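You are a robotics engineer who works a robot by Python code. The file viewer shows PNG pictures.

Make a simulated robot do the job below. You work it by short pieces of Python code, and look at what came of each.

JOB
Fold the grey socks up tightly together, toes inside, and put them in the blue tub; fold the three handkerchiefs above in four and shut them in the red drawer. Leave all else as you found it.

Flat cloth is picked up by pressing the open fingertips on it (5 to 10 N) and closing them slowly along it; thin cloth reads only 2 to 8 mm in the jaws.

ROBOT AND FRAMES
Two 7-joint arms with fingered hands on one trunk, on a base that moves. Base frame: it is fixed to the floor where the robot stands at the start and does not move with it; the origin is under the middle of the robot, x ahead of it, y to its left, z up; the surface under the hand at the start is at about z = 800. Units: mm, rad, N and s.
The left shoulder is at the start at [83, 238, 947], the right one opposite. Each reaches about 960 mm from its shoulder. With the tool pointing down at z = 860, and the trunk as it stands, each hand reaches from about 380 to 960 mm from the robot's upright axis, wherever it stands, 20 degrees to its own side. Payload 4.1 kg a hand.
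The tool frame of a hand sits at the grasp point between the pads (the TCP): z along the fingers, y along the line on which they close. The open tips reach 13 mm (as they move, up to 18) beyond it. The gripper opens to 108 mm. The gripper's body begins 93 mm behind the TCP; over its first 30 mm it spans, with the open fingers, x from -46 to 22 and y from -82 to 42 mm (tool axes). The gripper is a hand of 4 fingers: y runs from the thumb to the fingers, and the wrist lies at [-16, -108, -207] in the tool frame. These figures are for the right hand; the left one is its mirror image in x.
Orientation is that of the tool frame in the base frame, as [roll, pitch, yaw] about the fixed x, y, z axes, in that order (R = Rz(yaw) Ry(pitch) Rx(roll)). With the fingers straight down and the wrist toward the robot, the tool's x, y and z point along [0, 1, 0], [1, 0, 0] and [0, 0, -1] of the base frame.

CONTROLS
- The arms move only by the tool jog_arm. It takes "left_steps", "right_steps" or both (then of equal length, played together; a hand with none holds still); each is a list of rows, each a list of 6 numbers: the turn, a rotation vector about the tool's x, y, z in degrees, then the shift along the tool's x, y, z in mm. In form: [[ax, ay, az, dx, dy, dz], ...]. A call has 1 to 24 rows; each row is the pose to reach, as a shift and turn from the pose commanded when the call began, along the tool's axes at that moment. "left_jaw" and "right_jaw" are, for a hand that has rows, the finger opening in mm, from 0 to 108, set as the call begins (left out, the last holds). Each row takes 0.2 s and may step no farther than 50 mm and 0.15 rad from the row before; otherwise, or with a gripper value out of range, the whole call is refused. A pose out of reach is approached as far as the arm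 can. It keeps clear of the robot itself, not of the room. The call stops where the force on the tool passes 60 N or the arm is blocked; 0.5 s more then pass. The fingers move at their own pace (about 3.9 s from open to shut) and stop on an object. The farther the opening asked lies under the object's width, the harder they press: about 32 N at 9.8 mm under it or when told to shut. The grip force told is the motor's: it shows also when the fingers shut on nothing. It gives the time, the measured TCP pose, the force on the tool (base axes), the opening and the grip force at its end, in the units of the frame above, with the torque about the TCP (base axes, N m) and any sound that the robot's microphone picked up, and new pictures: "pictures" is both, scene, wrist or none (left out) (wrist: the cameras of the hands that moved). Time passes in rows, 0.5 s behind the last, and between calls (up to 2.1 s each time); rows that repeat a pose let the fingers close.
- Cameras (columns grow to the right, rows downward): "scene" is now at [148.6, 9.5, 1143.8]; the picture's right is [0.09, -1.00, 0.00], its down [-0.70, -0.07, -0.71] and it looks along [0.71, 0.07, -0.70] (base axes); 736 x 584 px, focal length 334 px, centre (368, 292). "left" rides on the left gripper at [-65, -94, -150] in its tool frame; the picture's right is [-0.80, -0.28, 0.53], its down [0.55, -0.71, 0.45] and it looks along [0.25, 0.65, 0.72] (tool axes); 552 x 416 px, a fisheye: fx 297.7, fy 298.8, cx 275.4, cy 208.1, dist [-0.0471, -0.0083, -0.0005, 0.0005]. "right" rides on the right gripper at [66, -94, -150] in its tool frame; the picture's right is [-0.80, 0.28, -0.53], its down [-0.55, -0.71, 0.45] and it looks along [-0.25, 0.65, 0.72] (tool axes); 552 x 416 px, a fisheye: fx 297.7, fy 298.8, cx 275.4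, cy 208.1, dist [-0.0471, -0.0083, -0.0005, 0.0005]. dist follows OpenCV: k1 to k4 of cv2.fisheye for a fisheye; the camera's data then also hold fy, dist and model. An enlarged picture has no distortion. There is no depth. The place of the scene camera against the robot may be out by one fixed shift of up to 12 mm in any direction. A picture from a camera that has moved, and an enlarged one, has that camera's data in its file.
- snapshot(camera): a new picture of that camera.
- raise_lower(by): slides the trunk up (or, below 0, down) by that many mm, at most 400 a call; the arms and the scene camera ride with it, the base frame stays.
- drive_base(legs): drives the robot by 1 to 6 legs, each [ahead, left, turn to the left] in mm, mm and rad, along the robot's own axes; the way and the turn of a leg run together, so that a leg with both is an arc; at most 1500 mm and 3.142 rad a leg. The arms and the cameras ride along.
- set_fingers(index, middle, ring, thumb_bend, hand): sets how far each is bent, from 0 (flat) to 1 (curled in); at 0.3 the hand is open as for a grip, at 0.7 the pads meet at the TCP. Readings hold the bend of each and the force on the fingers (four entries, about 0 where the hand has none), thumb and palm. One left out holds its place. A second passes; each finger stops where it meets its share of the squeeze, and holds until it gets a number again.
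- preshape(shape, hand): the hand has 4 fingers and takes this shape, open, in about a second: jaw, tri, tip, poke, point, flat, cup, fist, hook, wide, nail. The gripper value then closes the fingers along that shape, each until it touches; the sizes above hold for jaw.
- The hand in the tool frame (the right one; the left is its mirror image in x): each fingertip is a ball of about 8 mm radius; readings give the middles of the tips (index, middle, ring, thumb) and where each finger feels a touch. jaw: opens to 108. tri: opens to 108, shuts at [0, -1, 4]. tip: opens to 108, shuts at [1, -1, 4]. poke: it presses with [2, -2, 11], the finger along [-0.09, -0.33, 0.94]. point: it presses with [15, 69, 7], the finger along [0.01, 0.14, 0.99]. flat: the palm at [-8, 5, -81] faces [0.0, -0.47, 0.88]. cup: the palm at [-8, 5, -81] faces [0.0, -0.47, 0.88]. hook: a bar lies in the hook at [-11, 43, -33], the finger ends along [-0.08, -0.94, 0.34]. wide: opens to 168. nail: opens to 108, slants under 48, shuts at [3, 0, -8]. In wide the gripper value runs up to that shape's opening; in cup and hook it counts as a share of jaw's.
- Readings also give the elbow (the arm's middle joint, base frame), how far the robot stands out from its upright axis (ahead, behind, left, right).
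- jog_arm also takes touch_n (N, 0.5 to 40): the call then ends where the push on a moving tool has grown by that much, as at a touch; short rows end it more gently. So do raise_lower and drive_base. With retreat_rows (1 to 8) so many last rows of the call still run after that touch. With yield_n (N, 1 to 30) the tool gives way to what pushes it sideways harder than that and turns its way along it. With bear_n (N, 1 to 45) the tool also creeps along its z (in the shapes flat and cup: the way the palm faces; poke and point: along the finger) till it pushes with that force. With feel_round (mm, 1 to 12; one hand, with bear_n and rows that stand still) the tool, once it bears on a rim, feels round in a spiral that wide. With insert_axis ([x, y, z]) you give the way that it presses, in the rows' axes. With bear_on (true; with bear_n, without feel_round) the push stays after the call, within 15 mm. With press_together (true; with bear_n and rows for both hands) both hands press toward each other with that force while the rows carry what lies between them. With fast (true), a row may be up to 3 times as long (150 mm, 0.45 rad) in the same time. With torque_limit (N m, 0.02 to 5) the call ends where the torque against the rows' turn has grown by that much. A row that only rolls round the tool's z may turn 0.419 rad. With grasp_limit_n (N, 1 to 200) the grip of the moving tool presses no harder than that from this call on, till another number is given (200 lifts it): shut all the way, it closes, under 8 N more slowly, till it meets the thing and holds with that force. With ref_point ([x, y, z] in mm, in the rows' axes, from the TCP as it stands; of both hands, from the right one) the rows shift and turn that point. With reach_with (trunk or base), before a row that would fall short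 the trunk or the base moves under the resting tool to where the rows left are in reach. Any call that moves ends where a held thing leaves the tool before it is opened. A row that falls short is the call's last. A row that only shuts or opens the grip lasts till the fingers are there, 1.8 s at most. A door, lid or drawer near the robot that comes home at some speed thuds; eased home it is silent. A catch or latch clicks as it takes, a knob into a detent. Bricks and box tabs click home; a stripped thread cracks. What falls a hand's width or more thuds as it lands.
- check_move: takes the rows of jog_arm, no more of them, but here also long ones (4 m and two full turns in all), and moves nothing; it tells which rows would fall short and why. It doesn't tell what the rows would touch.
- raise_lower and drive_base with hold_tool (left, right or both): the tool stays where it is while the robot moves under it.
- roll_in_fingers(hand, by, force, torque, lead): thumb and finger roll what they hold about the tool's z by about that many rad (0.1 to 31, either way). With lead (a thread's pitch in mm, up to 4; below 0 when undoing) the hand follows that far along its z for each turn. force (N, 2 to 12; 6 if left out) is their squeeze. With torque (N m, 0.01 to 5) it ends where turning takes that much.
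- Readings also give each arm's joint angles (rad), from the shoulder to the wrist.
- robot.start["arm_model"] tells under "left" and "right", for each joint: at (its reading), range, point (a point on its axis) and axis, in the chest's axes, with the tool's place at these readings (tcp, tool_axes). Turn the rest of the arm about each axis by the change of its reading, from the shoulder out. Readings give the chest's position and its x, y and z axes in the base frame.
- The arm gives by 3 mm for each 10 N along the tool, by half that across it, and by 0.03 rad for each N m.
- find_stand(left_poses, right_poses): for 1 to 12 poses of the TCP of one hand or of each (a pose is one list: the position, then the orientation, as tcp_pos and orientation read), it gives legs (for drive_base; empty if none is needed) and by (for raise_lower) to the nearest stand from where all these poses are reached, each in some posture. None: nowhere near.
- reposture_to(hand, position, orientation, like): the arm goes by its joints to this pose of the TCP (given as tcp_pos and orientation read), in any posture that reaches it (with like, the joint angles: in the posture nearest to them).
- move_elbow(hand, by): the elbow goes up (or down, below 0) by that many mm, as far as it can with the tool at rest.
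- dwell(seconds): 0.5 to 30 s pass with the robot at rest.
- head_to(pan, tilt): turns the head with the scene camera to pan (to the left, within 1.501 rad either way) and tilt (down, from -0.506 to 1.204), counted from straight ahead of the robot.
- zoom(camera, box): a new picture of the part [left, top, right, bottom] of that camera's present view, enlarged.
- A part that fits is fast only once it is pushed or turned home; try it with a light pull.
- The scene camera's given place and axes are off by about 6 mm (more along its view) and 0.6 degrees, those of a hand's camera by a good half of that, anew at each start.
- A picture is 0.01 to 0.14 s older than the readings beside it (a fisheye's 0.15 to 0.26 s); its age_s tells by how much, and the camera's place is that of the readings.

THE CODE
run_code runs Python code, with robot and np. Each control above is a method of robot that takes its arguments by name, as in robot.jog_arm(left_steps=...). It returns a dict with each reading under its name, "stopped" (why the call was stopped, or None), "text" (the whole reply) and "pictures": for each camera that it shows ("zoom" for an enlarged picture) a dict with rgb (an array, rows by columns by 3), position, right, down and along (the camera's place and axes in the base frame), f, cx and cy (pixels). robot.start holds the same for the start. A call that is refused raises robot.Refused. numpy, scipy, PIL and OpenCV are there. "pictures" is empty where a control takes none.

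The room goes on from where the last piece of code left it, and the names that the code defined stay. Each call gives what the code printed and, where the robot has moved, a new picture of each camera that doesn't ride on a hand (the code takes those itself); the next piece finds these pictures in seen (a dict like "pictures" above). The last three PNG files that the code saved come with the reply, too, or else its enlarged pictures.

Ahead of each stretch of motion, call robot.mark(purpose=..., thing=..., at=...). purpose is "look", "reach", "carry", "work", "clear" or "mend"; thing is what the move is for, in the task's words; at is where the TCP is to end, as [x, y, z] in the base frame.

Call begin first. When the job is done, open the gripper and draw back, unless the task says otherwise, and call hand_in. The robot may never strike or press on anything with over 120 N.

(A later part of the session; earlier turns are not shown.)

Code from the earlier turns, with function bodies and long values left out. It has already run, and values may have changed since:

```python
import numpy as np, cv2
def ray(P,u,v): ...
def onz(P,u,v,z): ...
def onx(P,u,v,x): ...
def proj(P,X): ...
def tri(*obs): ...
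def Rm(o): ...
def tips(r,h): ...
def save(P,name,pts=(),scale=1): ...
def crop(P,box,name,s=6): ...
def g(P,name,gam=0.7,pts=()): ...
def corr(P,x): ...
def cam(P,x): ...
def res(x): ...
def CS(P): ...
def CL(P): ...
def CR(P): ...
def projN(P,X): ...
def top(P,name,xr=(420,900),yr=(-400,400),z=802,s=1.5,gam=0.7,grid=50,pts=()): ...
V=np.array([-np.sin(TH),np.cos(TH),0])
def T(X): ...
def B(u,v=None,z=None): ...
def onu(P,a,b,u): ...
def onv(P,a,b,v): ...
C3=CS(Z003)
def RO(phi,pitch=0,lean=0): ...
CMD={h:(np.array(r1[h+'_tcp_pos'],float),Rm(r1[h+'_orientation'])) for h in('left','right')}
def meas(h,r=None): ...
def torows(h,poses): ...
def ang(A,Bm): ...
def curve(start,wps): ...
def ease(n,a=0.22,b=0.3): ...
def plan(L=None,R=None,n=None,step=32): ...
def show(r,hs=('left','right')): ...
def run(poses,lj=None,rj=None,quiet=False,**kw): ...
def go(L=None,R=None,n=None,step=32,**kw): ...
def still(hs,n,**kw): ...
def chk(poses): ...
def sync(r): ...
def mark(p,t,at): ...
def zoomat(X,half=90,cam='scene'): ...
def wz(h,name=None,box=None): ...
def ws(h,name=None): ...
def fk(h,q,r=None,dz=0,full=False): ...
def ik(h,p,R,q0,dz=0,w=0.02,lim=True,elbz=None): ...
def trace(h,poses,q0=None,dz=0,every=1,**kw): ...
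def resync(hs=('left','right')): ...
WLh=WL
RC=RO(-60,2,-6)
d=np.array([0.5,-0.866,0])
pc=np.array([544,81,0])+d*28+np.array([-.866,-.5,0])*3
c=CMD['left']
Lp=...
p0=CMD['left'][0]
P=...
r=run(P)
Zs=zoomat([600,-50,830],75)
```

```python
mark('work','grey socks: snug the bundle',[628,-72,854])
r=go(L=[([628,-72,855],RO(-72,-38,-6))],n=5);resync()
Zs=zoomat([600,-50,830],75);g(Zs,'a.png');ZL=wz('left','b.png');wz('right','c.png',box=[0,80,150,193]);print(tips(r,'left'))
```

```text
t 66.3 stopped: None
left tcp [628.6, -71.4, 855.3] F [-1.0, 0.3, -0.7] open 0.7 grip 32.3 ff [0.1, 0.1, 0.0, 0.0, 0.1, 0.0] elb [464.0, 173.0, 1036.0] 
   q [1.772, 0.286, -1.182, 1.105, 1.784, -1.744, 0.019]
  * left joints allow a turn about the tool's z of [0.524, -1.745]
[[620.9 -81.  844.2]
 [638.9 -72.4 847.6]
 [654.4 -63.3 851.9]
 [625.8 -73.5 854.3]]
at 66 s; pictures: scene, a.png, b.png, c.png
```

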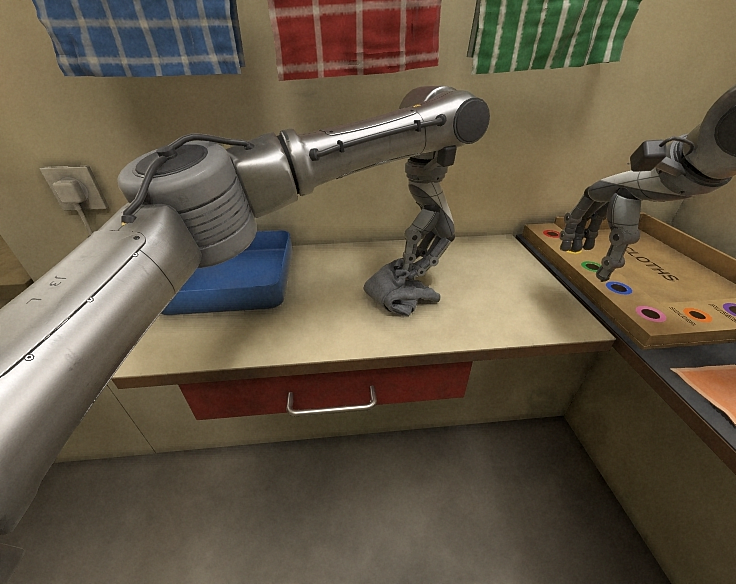

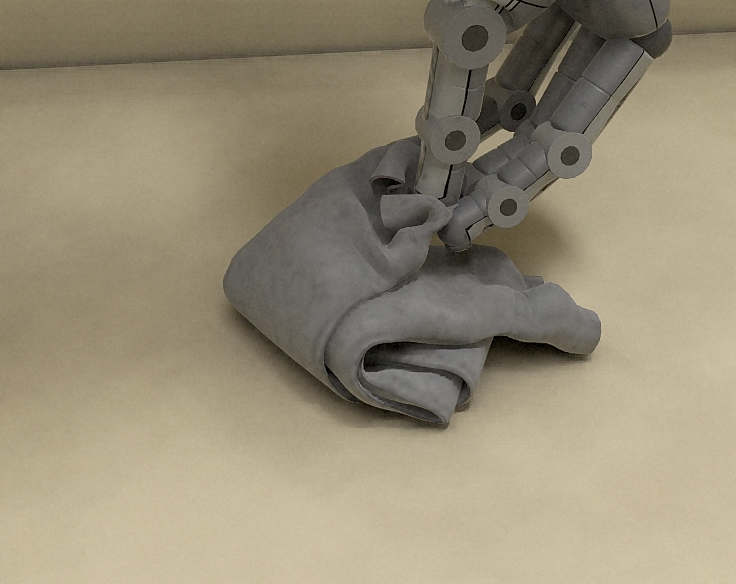

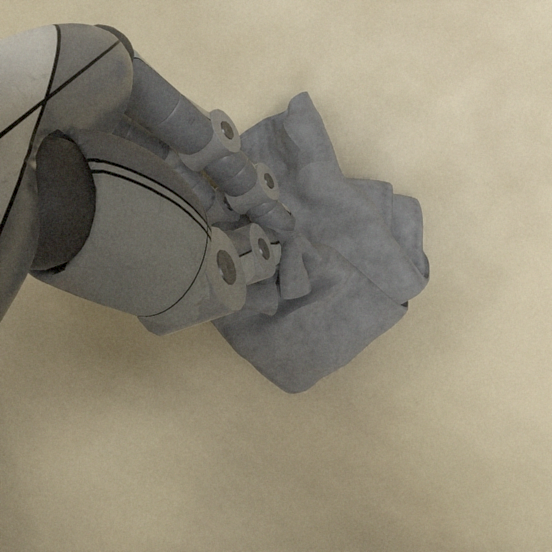

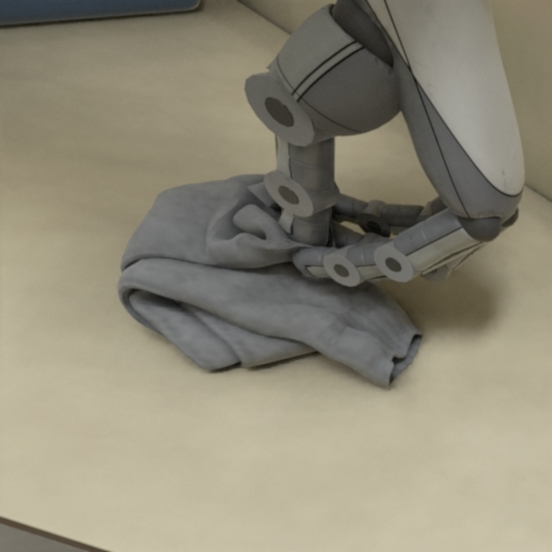

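```python
mark('clear','grey socks',[625,-85,905])
c=CMD['left']
Lp=[c]*3+plan(L=[([633,-92,878],RO(-73,-34,-6)),([625,-85,905],RO(-75,-18,-6))],n=8)['left']
r=run({'left':Lp},lj=60);resync()
Zs=zoomat([605,-65,830],75);g(Zs,'a.png');ZL=wz('left','b.png');ZR=wz('right','c.png',box=[0,80,170,208]);print(tips(r,'left'))
```

```text
t 69.5 stopped: None
left tcp [625.2, -84.5, 905.1] F [0.2, -0.4, -0.1] open 60.2 grip 0.1 ff [0.0, 0.0, 0.0, 0.1, 0.0, 0.0] elb [466.0, 245.0, 1044.0] 
   q [1.73, 0.468, -1.044, 1.365, 1.799, -1.517, 0.042]
  * left joints allow a turn about the tool's z of [0.873, -2.269]
[[ 625.6 -120.6  890. ]
 [ 643.2 -114.7  889.5]
 [ 659.8 -111.3  889.9]
 [ 619.1  -48.9  913.3]]
at 70 s; pictures: scene, a.png, b.png, c.png
```

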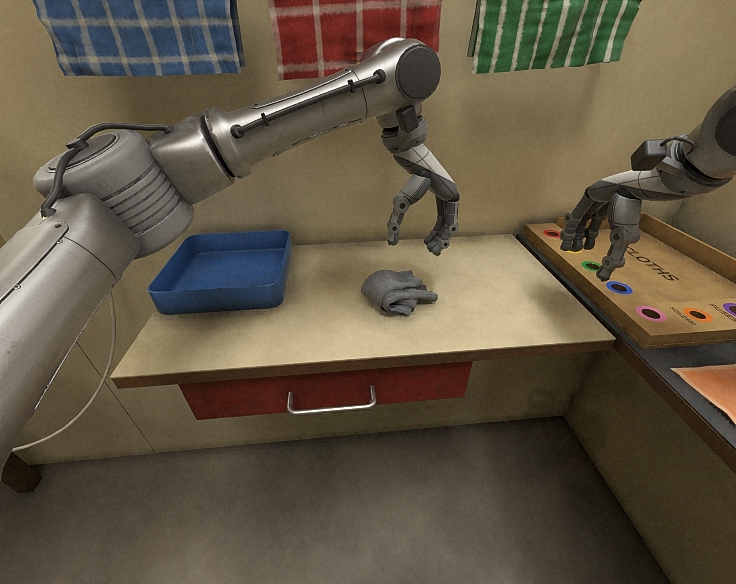

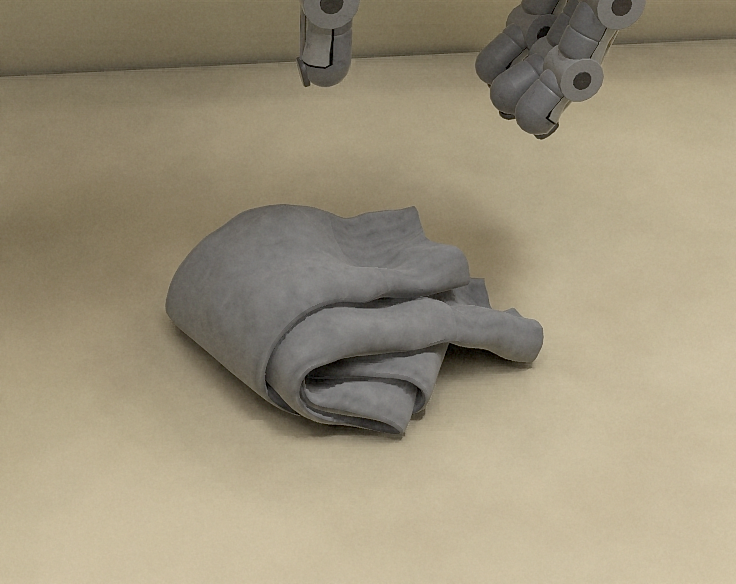

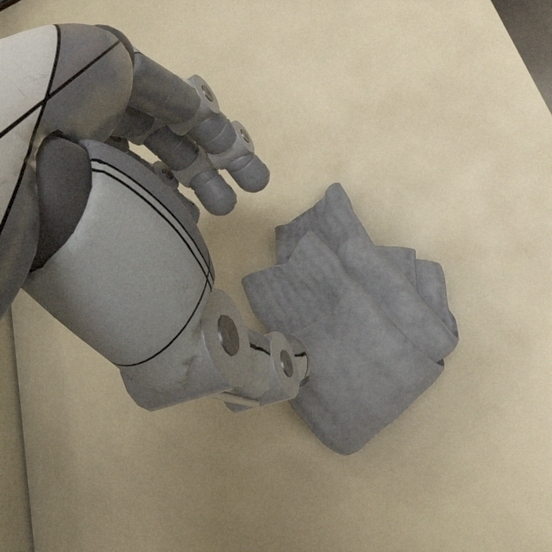

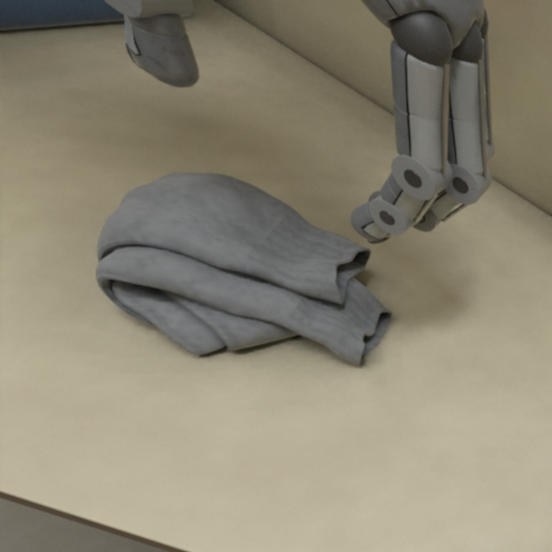

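```python
for n,o in dict(cuff1N=[(Zs,538,358),(ZL,336,184),(ZR,361,364)],cuff1F=[(Zs,484,279),(ZL,277,228),(ZR,391,315)],cuff2N=[(Zs,468,281),(ZL,311,232),(ZR,345,303)],cuff2F=[(Zs,415,207),(ZL,244,278),(ZR,371,251)],near=[(Zs,403,434),(ZR,201,355)],leftfar=[(Zs,167,305),(ZL,345,453)],leftnear=[(Zs,267,392),(ZL,443,365)]).items(): print(n,tri(*o))
top(ZL,'a.png',xr=(530,710),yr=(-170,30),z=822,s=4,grid=25)
Zt=zoomat([680,250,830],90);top(Zt,'b.png',xr=(540,860),yr=(100,420),z=847,s=2.5)
top(Zt,'c.png',xr=(540,860),yr=(100,420),z=803,s=2.5)
```

```text
cuff1N (array([ 600.5, -126.8,  806.7]), [1.4, 2.9, 1.8])
cuff1F (array([ 640.4, -112. ,  810.9]), [1.0, 0.7, 1.4])
cuff2N (array([ 618.9, -102.1,  826.2]), [0.1, 0.2, 0.2])
cuff2F (array([658.2, -86.1, 832.8]), [0.6, 0.7, 0.1])
near (array([560.3, -73.9, 804.4]), [0.4, 0.4])
leftfar (array([629.3,   6.2, 809.1]), [0.2, 0.2])
leftnear (array([572. , -28. , 813.4]), [0.6, 0.6])
at 70 s; pictures: a.png, b.png, c.png
```

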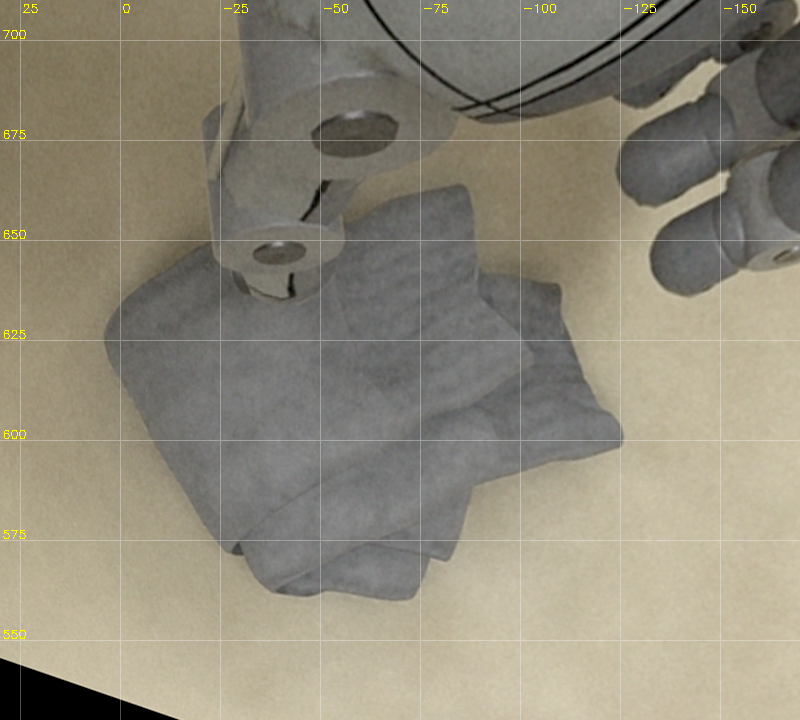

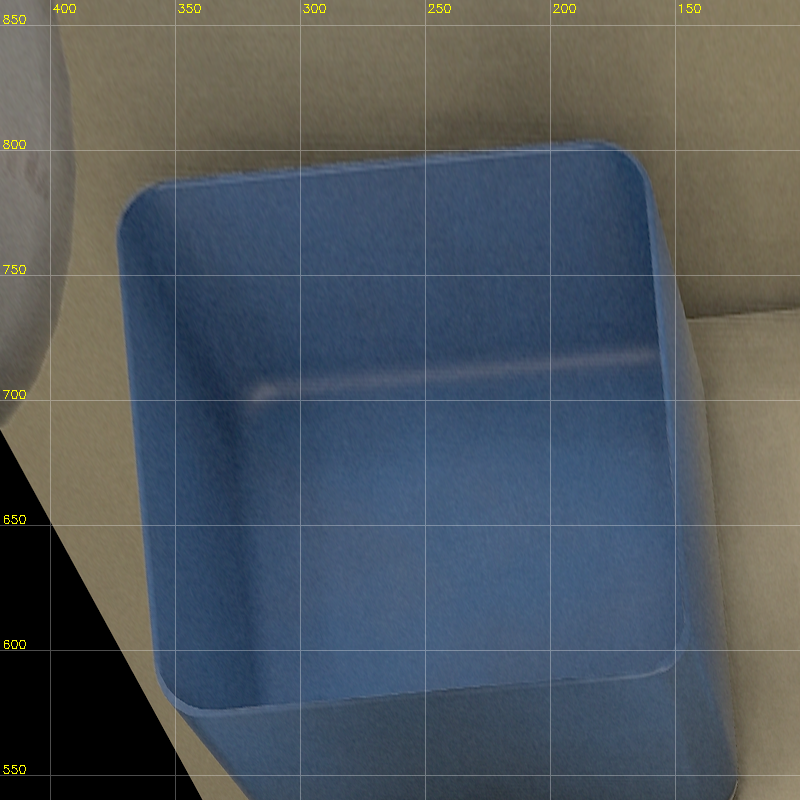

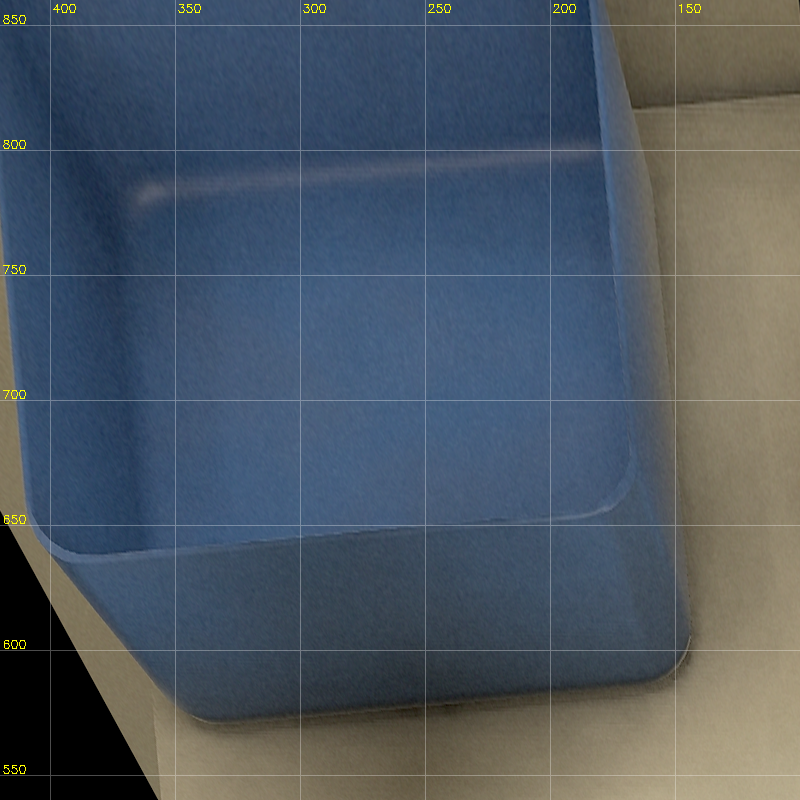

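```python
RB=RO(17,0,-6)
P=plan(L=[([612,-64,900],RO(-15,-4,-6)),([607.5,-57,868],RO(15,0,-6)),([607.5,-57,816],RB)],n=20)
chk(P);trace('left',P['left'],every=6)
mark('reach','sock bundle',[607,-57,816])
r=run(P,lj=108);resync()
Zs=zoomat([605,-65,830],75);g(Zs,'a.png');ZL=wz('left','b.png');ZR=wz('right','c.png',box=[0,80,170,208]);print(tips(r,'left'))
```

```text
every row is in reach
left fingertips at the last pose, as now bent (base frame): [[647.0, -54.0, 813.0], [640.0, -37.0, 811.0], [636.0, -20.0, 812.0], [570.0, -64.0, 812.0]]
[625 -84 905]  1.72  0.47 -1.05  1.36  1.80 -1.51  0.06 err 0 0 elb [ 467  244 1042] wr [ 649  -34 1132]
[617 -72 903]  1.67  0.65 -1.10  1.73  1.53 -1.33  0.79 err 0 0 elb [ 458  314 1040] wr [ 585    5 1122]
[610 -61 896]  1.70  0.67 -1.21  1.95  1.22 -1.52  1.62 err 0 0 elb [ 455  318 1050] wr [ 513  -17 1104]
[608 -57 823]  1.65  0.58 -1.34  1.99  1.08 -1.69  2.07 err 0 0 elb [ 467  290 1019] wr [ 493  -53 1027]
[608 -57 816]  1.65  0.57 -1.35  2.00  1.07 -1.68  2.08 err 0 0 elb [ 468  290 1014] wr [ 493  -53 1020]
t 73.9 stopped: None
left tcp [607.4, -56.5, 815.9] F [-0.3, -0.2, -1.2] open 105.7 grip 0.0 ff [0.0, 0.1, 0.1, 0.0, 0.0, 0.0] elb [465.0, 292.0, 1028.0] 
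   q [1.682, 0.585, -1.382, 2.009, 1.094, -1.656, 2.098]
  * left joints allow a turn about the tool's z of [4.538, -1.222]
[[668.4 -47.9 812.8]
 [663.9 -29.3 809.8]
 [659.5 -12.6 812.8]
 [546.4 -68.2 813.3]]
at 74 s; pictures: scene, a.png, b.png, c.png
```

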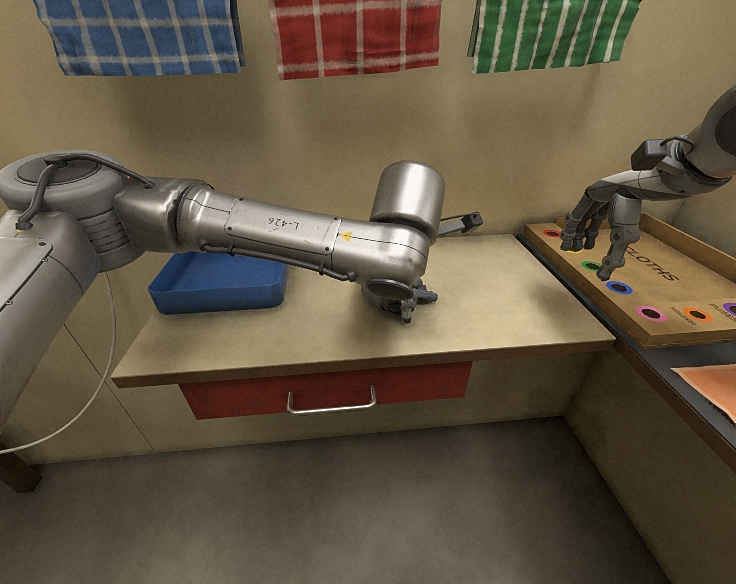

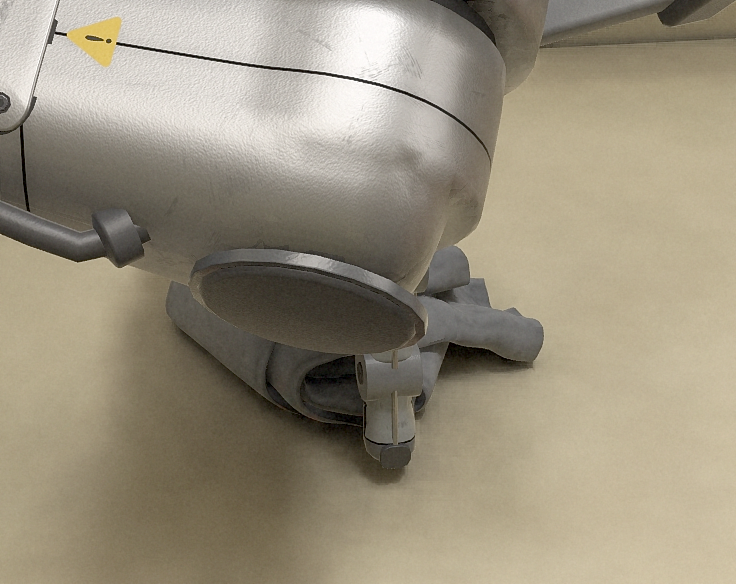

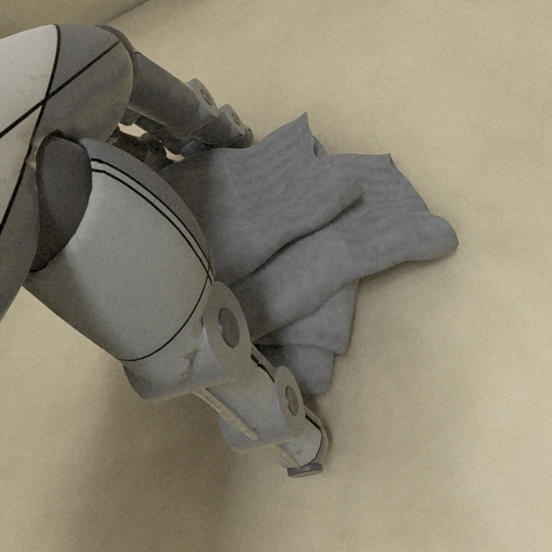

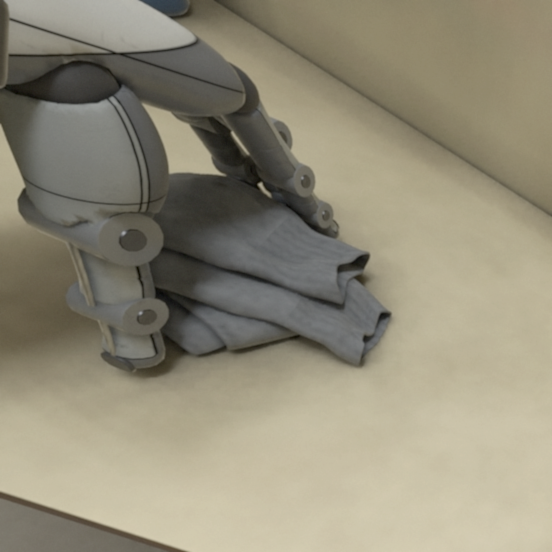

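```python
p1=np.array([605.5,-51,812.8]);p0=CMD['left'][0]
Lp=[(p0+(p1-p0)*min(1,(i+1)/2),RB) for i in range(17)]
r=run({'left':Lp},lj=22,grasp_limit_n=14);resync()
Zs=zoomat([605,-65,830],75);ZL=wz('left','b.png');ZR=wz('right','c.png',box=[0,80,170,208]);print(tips(r,'left'))
```

```text
t 77.4 stopped: None
left tcp [605.6, -50.4, 813.5] F [-0.7, -0.7, -0.4] open 18.7 grip 1.2 ff [0.1, 0.8, 0.0, 0.0, 0.1, 0.1] elb [464.0, 298.0, 1026.0] 
   q [1.674, 0.599, -1.384, 2.026, 1.087, -1.656, 2.101]
  * left_mean force [0.71, 0.35, -0.64]
  * left_touch [None, [13.7, 12.4, 13.5], None, None]
  * right_mean force [-0.9, -3.71, 3.15]
  * left joints allow a turn about the tool's z of [4.538, -1.571]
[[623.2 -54.  810.9]
 [617.4 -38.6 808.4]
 [608.1 -21.2 810.3]
 [589.  -55.7 810.5]]
at 78 s; pictures: scene, b.png, c.png
```

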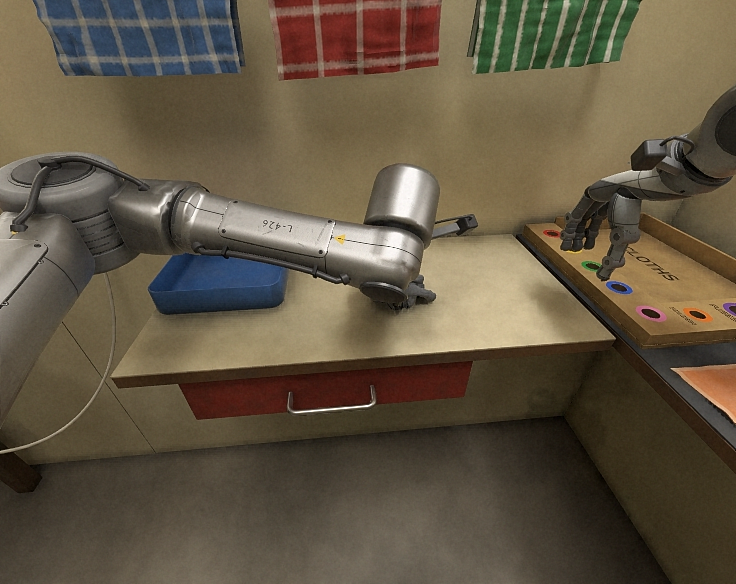

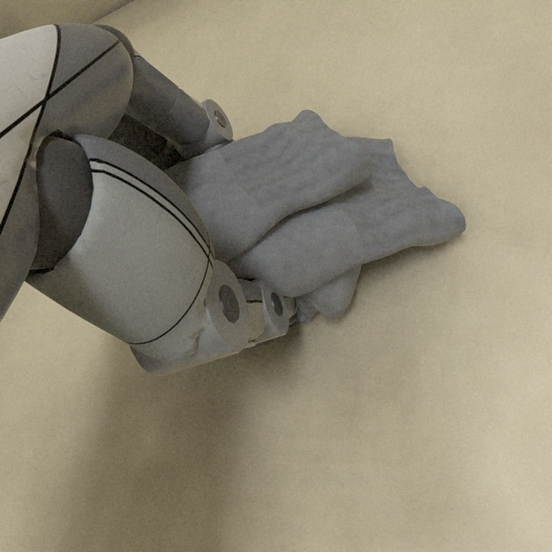

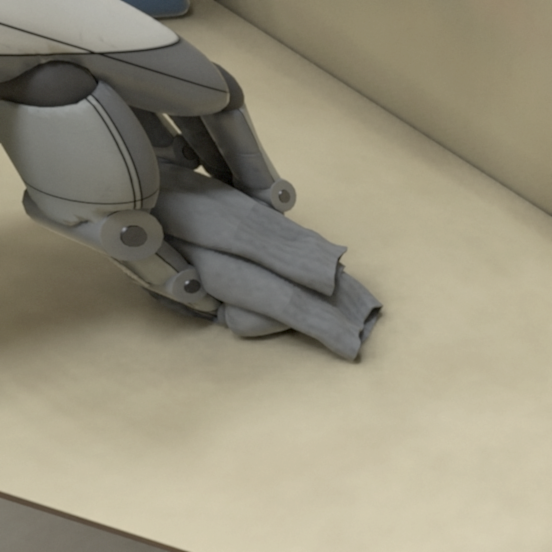

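```python
mark('carry','sock bundle to the blue tub',[660,110,905])
P=plan(L=[([607,-46,855],RB),([625,10,895],RO(14,0,-2)),([660,110,905],RO(9,0,4))],n=10)
r=run(P);resync()
Zs=zoomat([660,110,900],75);g(Zs,'a.png');ZL=wz('left','b.png');ws('right','c.png');
```

```text
t 80.2 stopped: None
left tcp [660.2, 111.1, 905.2] F [-0.4, 0.3, -0.7] open 18.7 grip 0.6 ff [0.1, 0.1, 0.0, 0.1, 0.1, 0.1] elb [412.0, 411.0, 1074.0] 
   q [1.719, 0.941, -1.307, 1.988, 1.225, -1.597, 1.541]
  * left joints allow a turn about the tool's z of [2.793, -2.269]
at 81 s; pictures: scene, a.png, b.png, c.png
```

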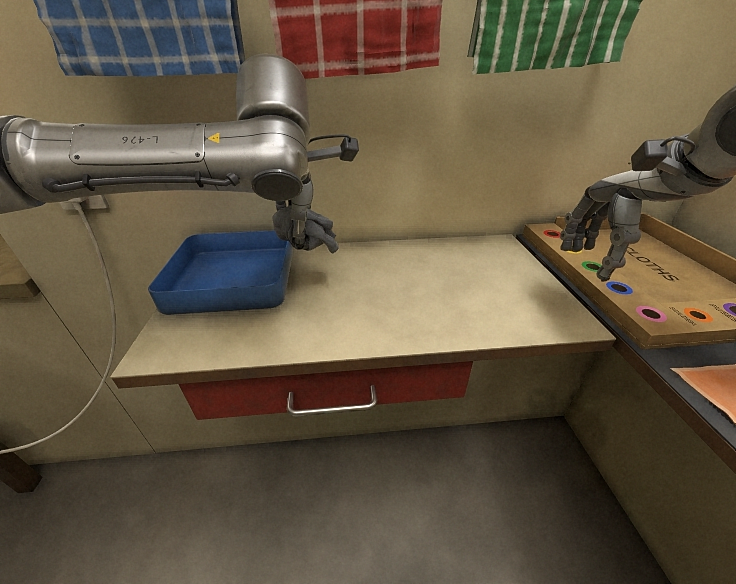

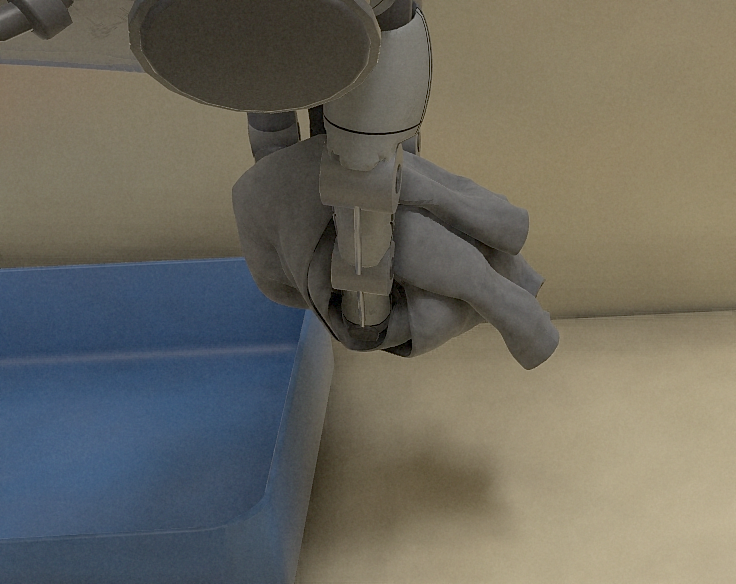

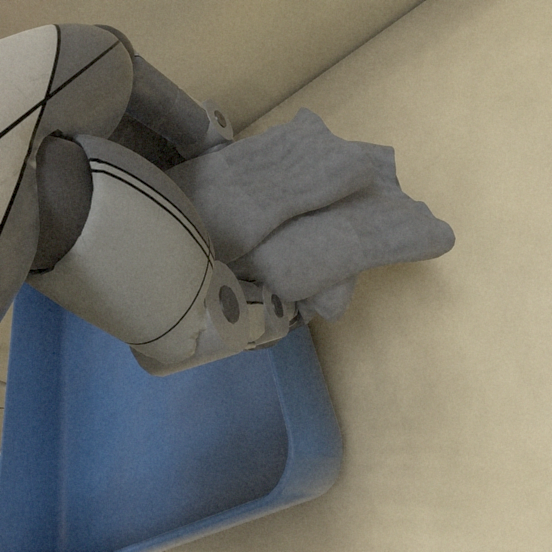

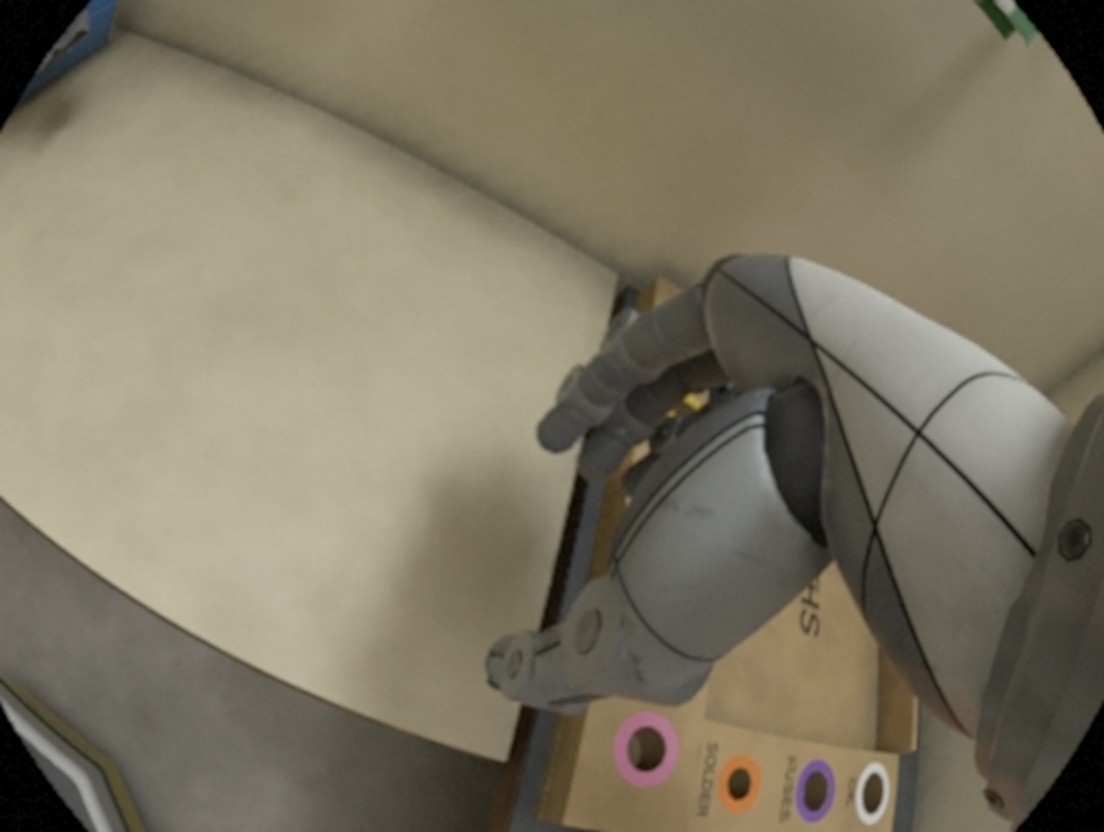

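```python
mark('carry','sock bundle into the blue tub',[687,196,821])
P=plan(L=[([678,215,908],RO(6,0,16)),([682,252,885],RO(5,0,24)),([683,250,846],RO(5,0,25)),([685,222,829],RO(5,0,18)),([687,196,821],RO(5,0,5))],n=18)
trace('left',P['left'],every=6)
r=run(P);resync()
Zs=zoomat([685,210,830],75);g(Zs,'a.png');ZL=wz('left','b.png')
```

```text
[661 116 905]  1.71  0.94 -1.31  1.97  1.23 -1.59  1.52 err 0 0 elb [ 412  410 1073] wr [ 554  100 1113]
[679 222 907]  1.71  1.07 -1.38  1.94  1.18 -1.60  1.23 err 0 0 elb [ 385  449 1078] wr [ 576  165 1110]
[685 219 828]  1.59  1.04 -1.45  1.97  1.04 -1.52  1.30 err 0 0 elb [ 395  453 1038] wr [ 581  165 1031]
[687 196 821]  1.53  1.08 -1.37  1.99  1.06 -1.39  1.38 err 0 0 elb [ 387  469 1023] wr [ 579  185 1029]
t 85.0 stopped: None
left tcp [687.1, 196.7, 822.1] F [-0.9, 1.2, -0.6] open 18.7 grip 0.2 ff [0.1, 0.0, 0.0, 0.0, 0.0, 0.1] elb [385.0, 472.0, 1023.0] 
   q [1.522, 1.08, -1.36, 2.007, 1.054, -1.401, 1.379]
  * left joints allow a turn about the tool's z of [2.793, -2.443]
at 85 s; pictures: scene, a.png, b.png
```

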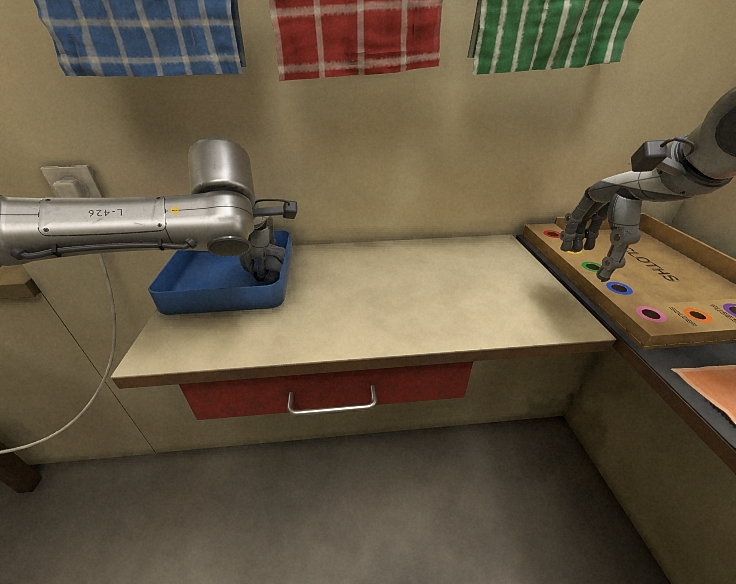

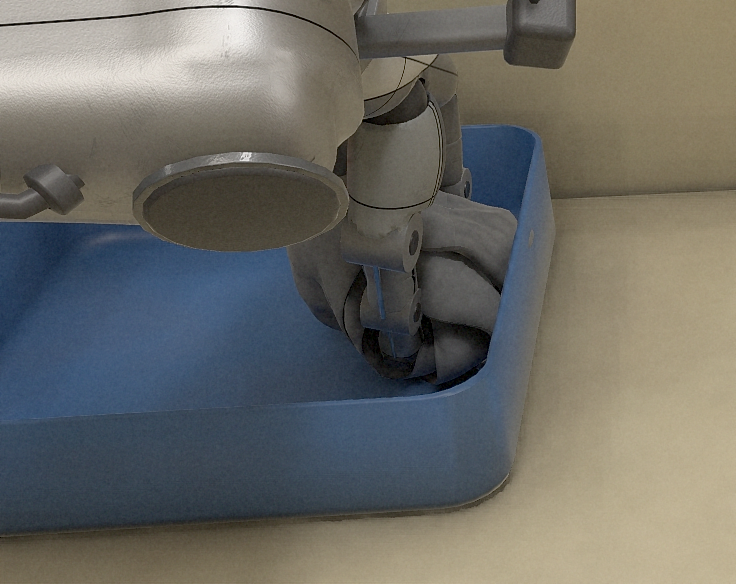

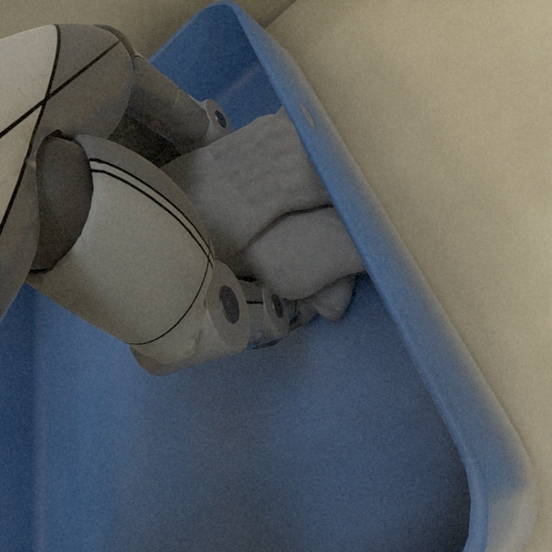

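```python
X,e=tri((Zs,530,237),(ZL,307,117));print(X,e,T(X))
Z1=zoomat(X,25);g(Z1,'a.png');u,v=proj(ws('left'),X);wz('left','b.png',box=[int(u-40),int(v-30),int(u+40),int(v+30)]);
```

```text
[718.1 153.2 837.5] [0.4, 0.4] [729.1  87.1 837.5]
at 85 s; pictures: a.png, b.png
```

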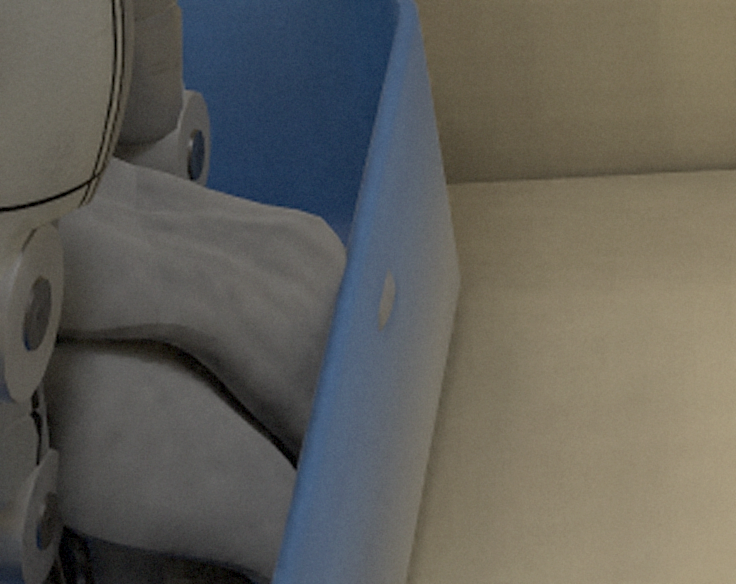

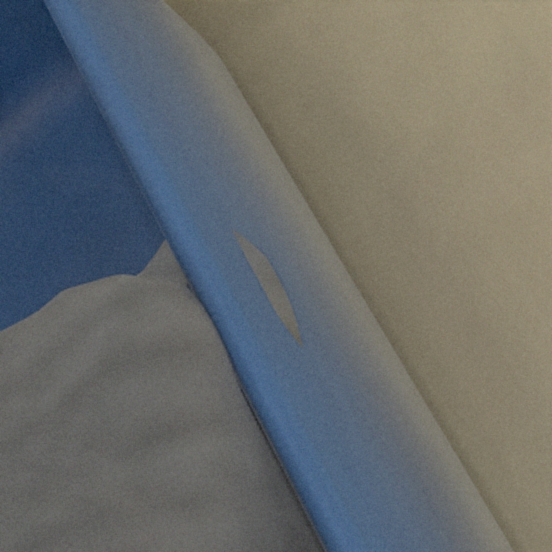

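```python
mark('clear','sock bundle',[675,195,900])
c=CMD['left'];p1=c[0]+[0,5,-3];R1=RO(5,0,0)
Lp=plan(L=[(p1,R1)],n=3)['left'];Lp+=[Lp[-1]]*12
CM0=CMD['left'];CMD['left']=(p1,R1);Lq=plan(L=[([686,201,872],R1),([672,192,902],RO(5,6,0))],n=7)['left'];CMD['left']=CM0
r=run({'left':Lp+Lq},lj=108,grasp_limit_n=200);resync()
Zs=zoomat([685,210,830],60);g(Zs,'a.png');ZL=wz('left','b.png');top(ZL,'c.png',xr=(620,760),yr=(130,280),z=828,s=5,grid=25)
```

```text
t 89.8 stopped: None
left tcp [671.8, 192.8, 902.6] F [-0.2, 0.7, -2.0] open 108.1 grip 0.0 ff [0.1, 0.0, 0.0, 0.1, 0.0, 0.1] elb [360.0, 489.0, 1056.0] 
   q [1.606, 1.175, -1.286, 2.093, 1.1, -1.393, 1.422]
  * left joints allow a turn about the tool's z of [3.84, -2.443]
at 90 s; pictures: scene, a.png, b.png, c.png
```

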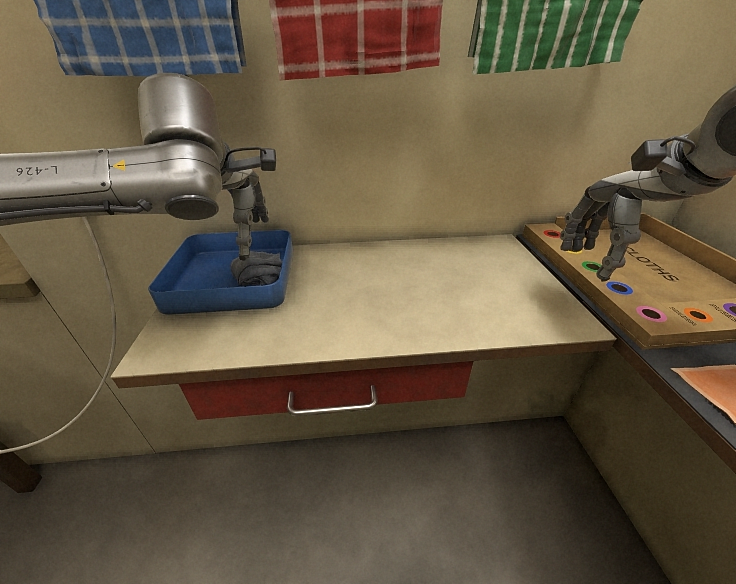

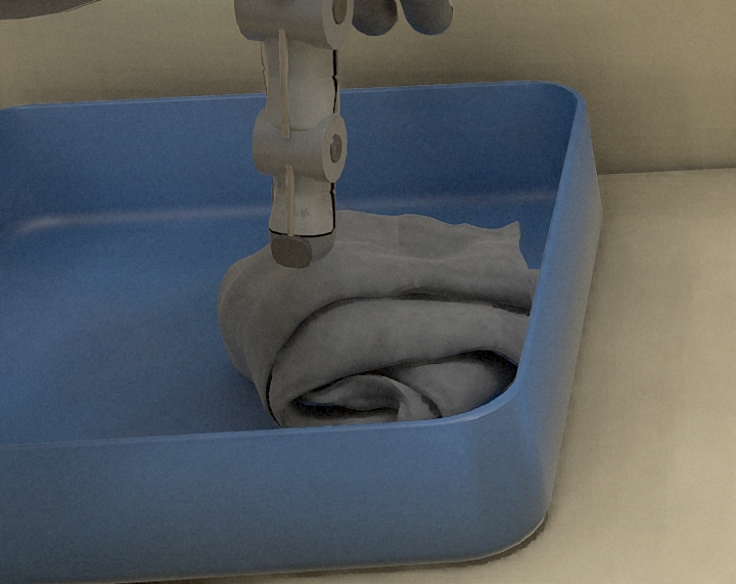

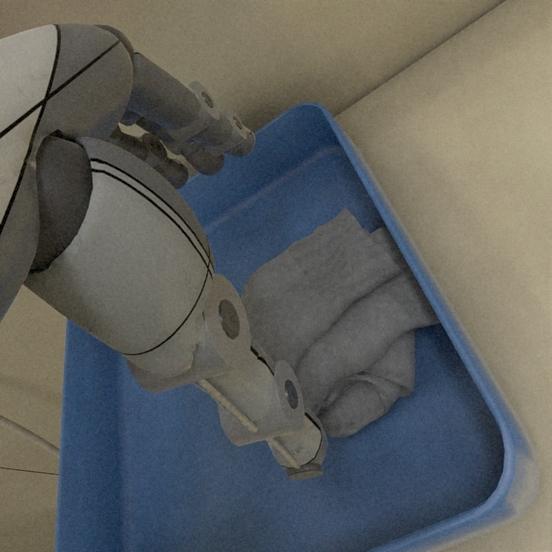

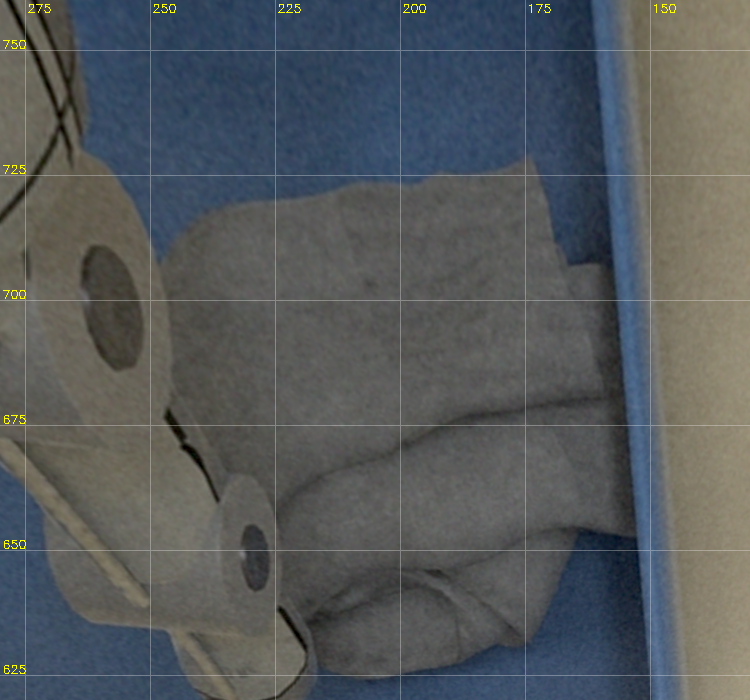

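```python
Zh=zoomat(B(445,10,717),75);g(Zh,'a.png')
Hb=zoomat(B(715,220,1150),105);Hr=zoomat(B(715,-60,1150),105);Hg=zoomat(B(715,-350,1150),105)
# bar from the left wrist picture (plane) and the head picture (plane)
def plane(P,a,b):
    o,d1=ray(P,*a);_,d2=ray(P,*b);n=np.cross(d1,d2);n/=np.linalg.norm(n);return n,n@o
n1,c1=plane(WLh,(889/2,545/2),(892/2,730/2));n2,c2=plane(C3,(320,447),(430,446))
for v in(-40,60):
    X=np.linalg.solve(np.array([n1,n2,V]),[c1,c2,v]);print(T(X))
print('posts',T(onz(WLh,826/2,503/2,717)),T(onz(WLh,860/2,499/2,717)),T(onz(WLh,820/2,769/2,717)))
print('roots',T(onz(C3,303,414,717)),T(onz(C3,444,414,717)))
g(Hr,'b.png');g(Hg,'c.png')
```

```text
[443.5 -40.  722.4]
[443.4  60.  721.8]
posts [474.3 -57.6 717. ] [456.2 -56.8 717. ] [474.   74.3 717. ]
roots [484.8  75.4 717. ] [484.  -56.5 717. ]
at 90 s; pictures: a.png, b.png, c.png
```

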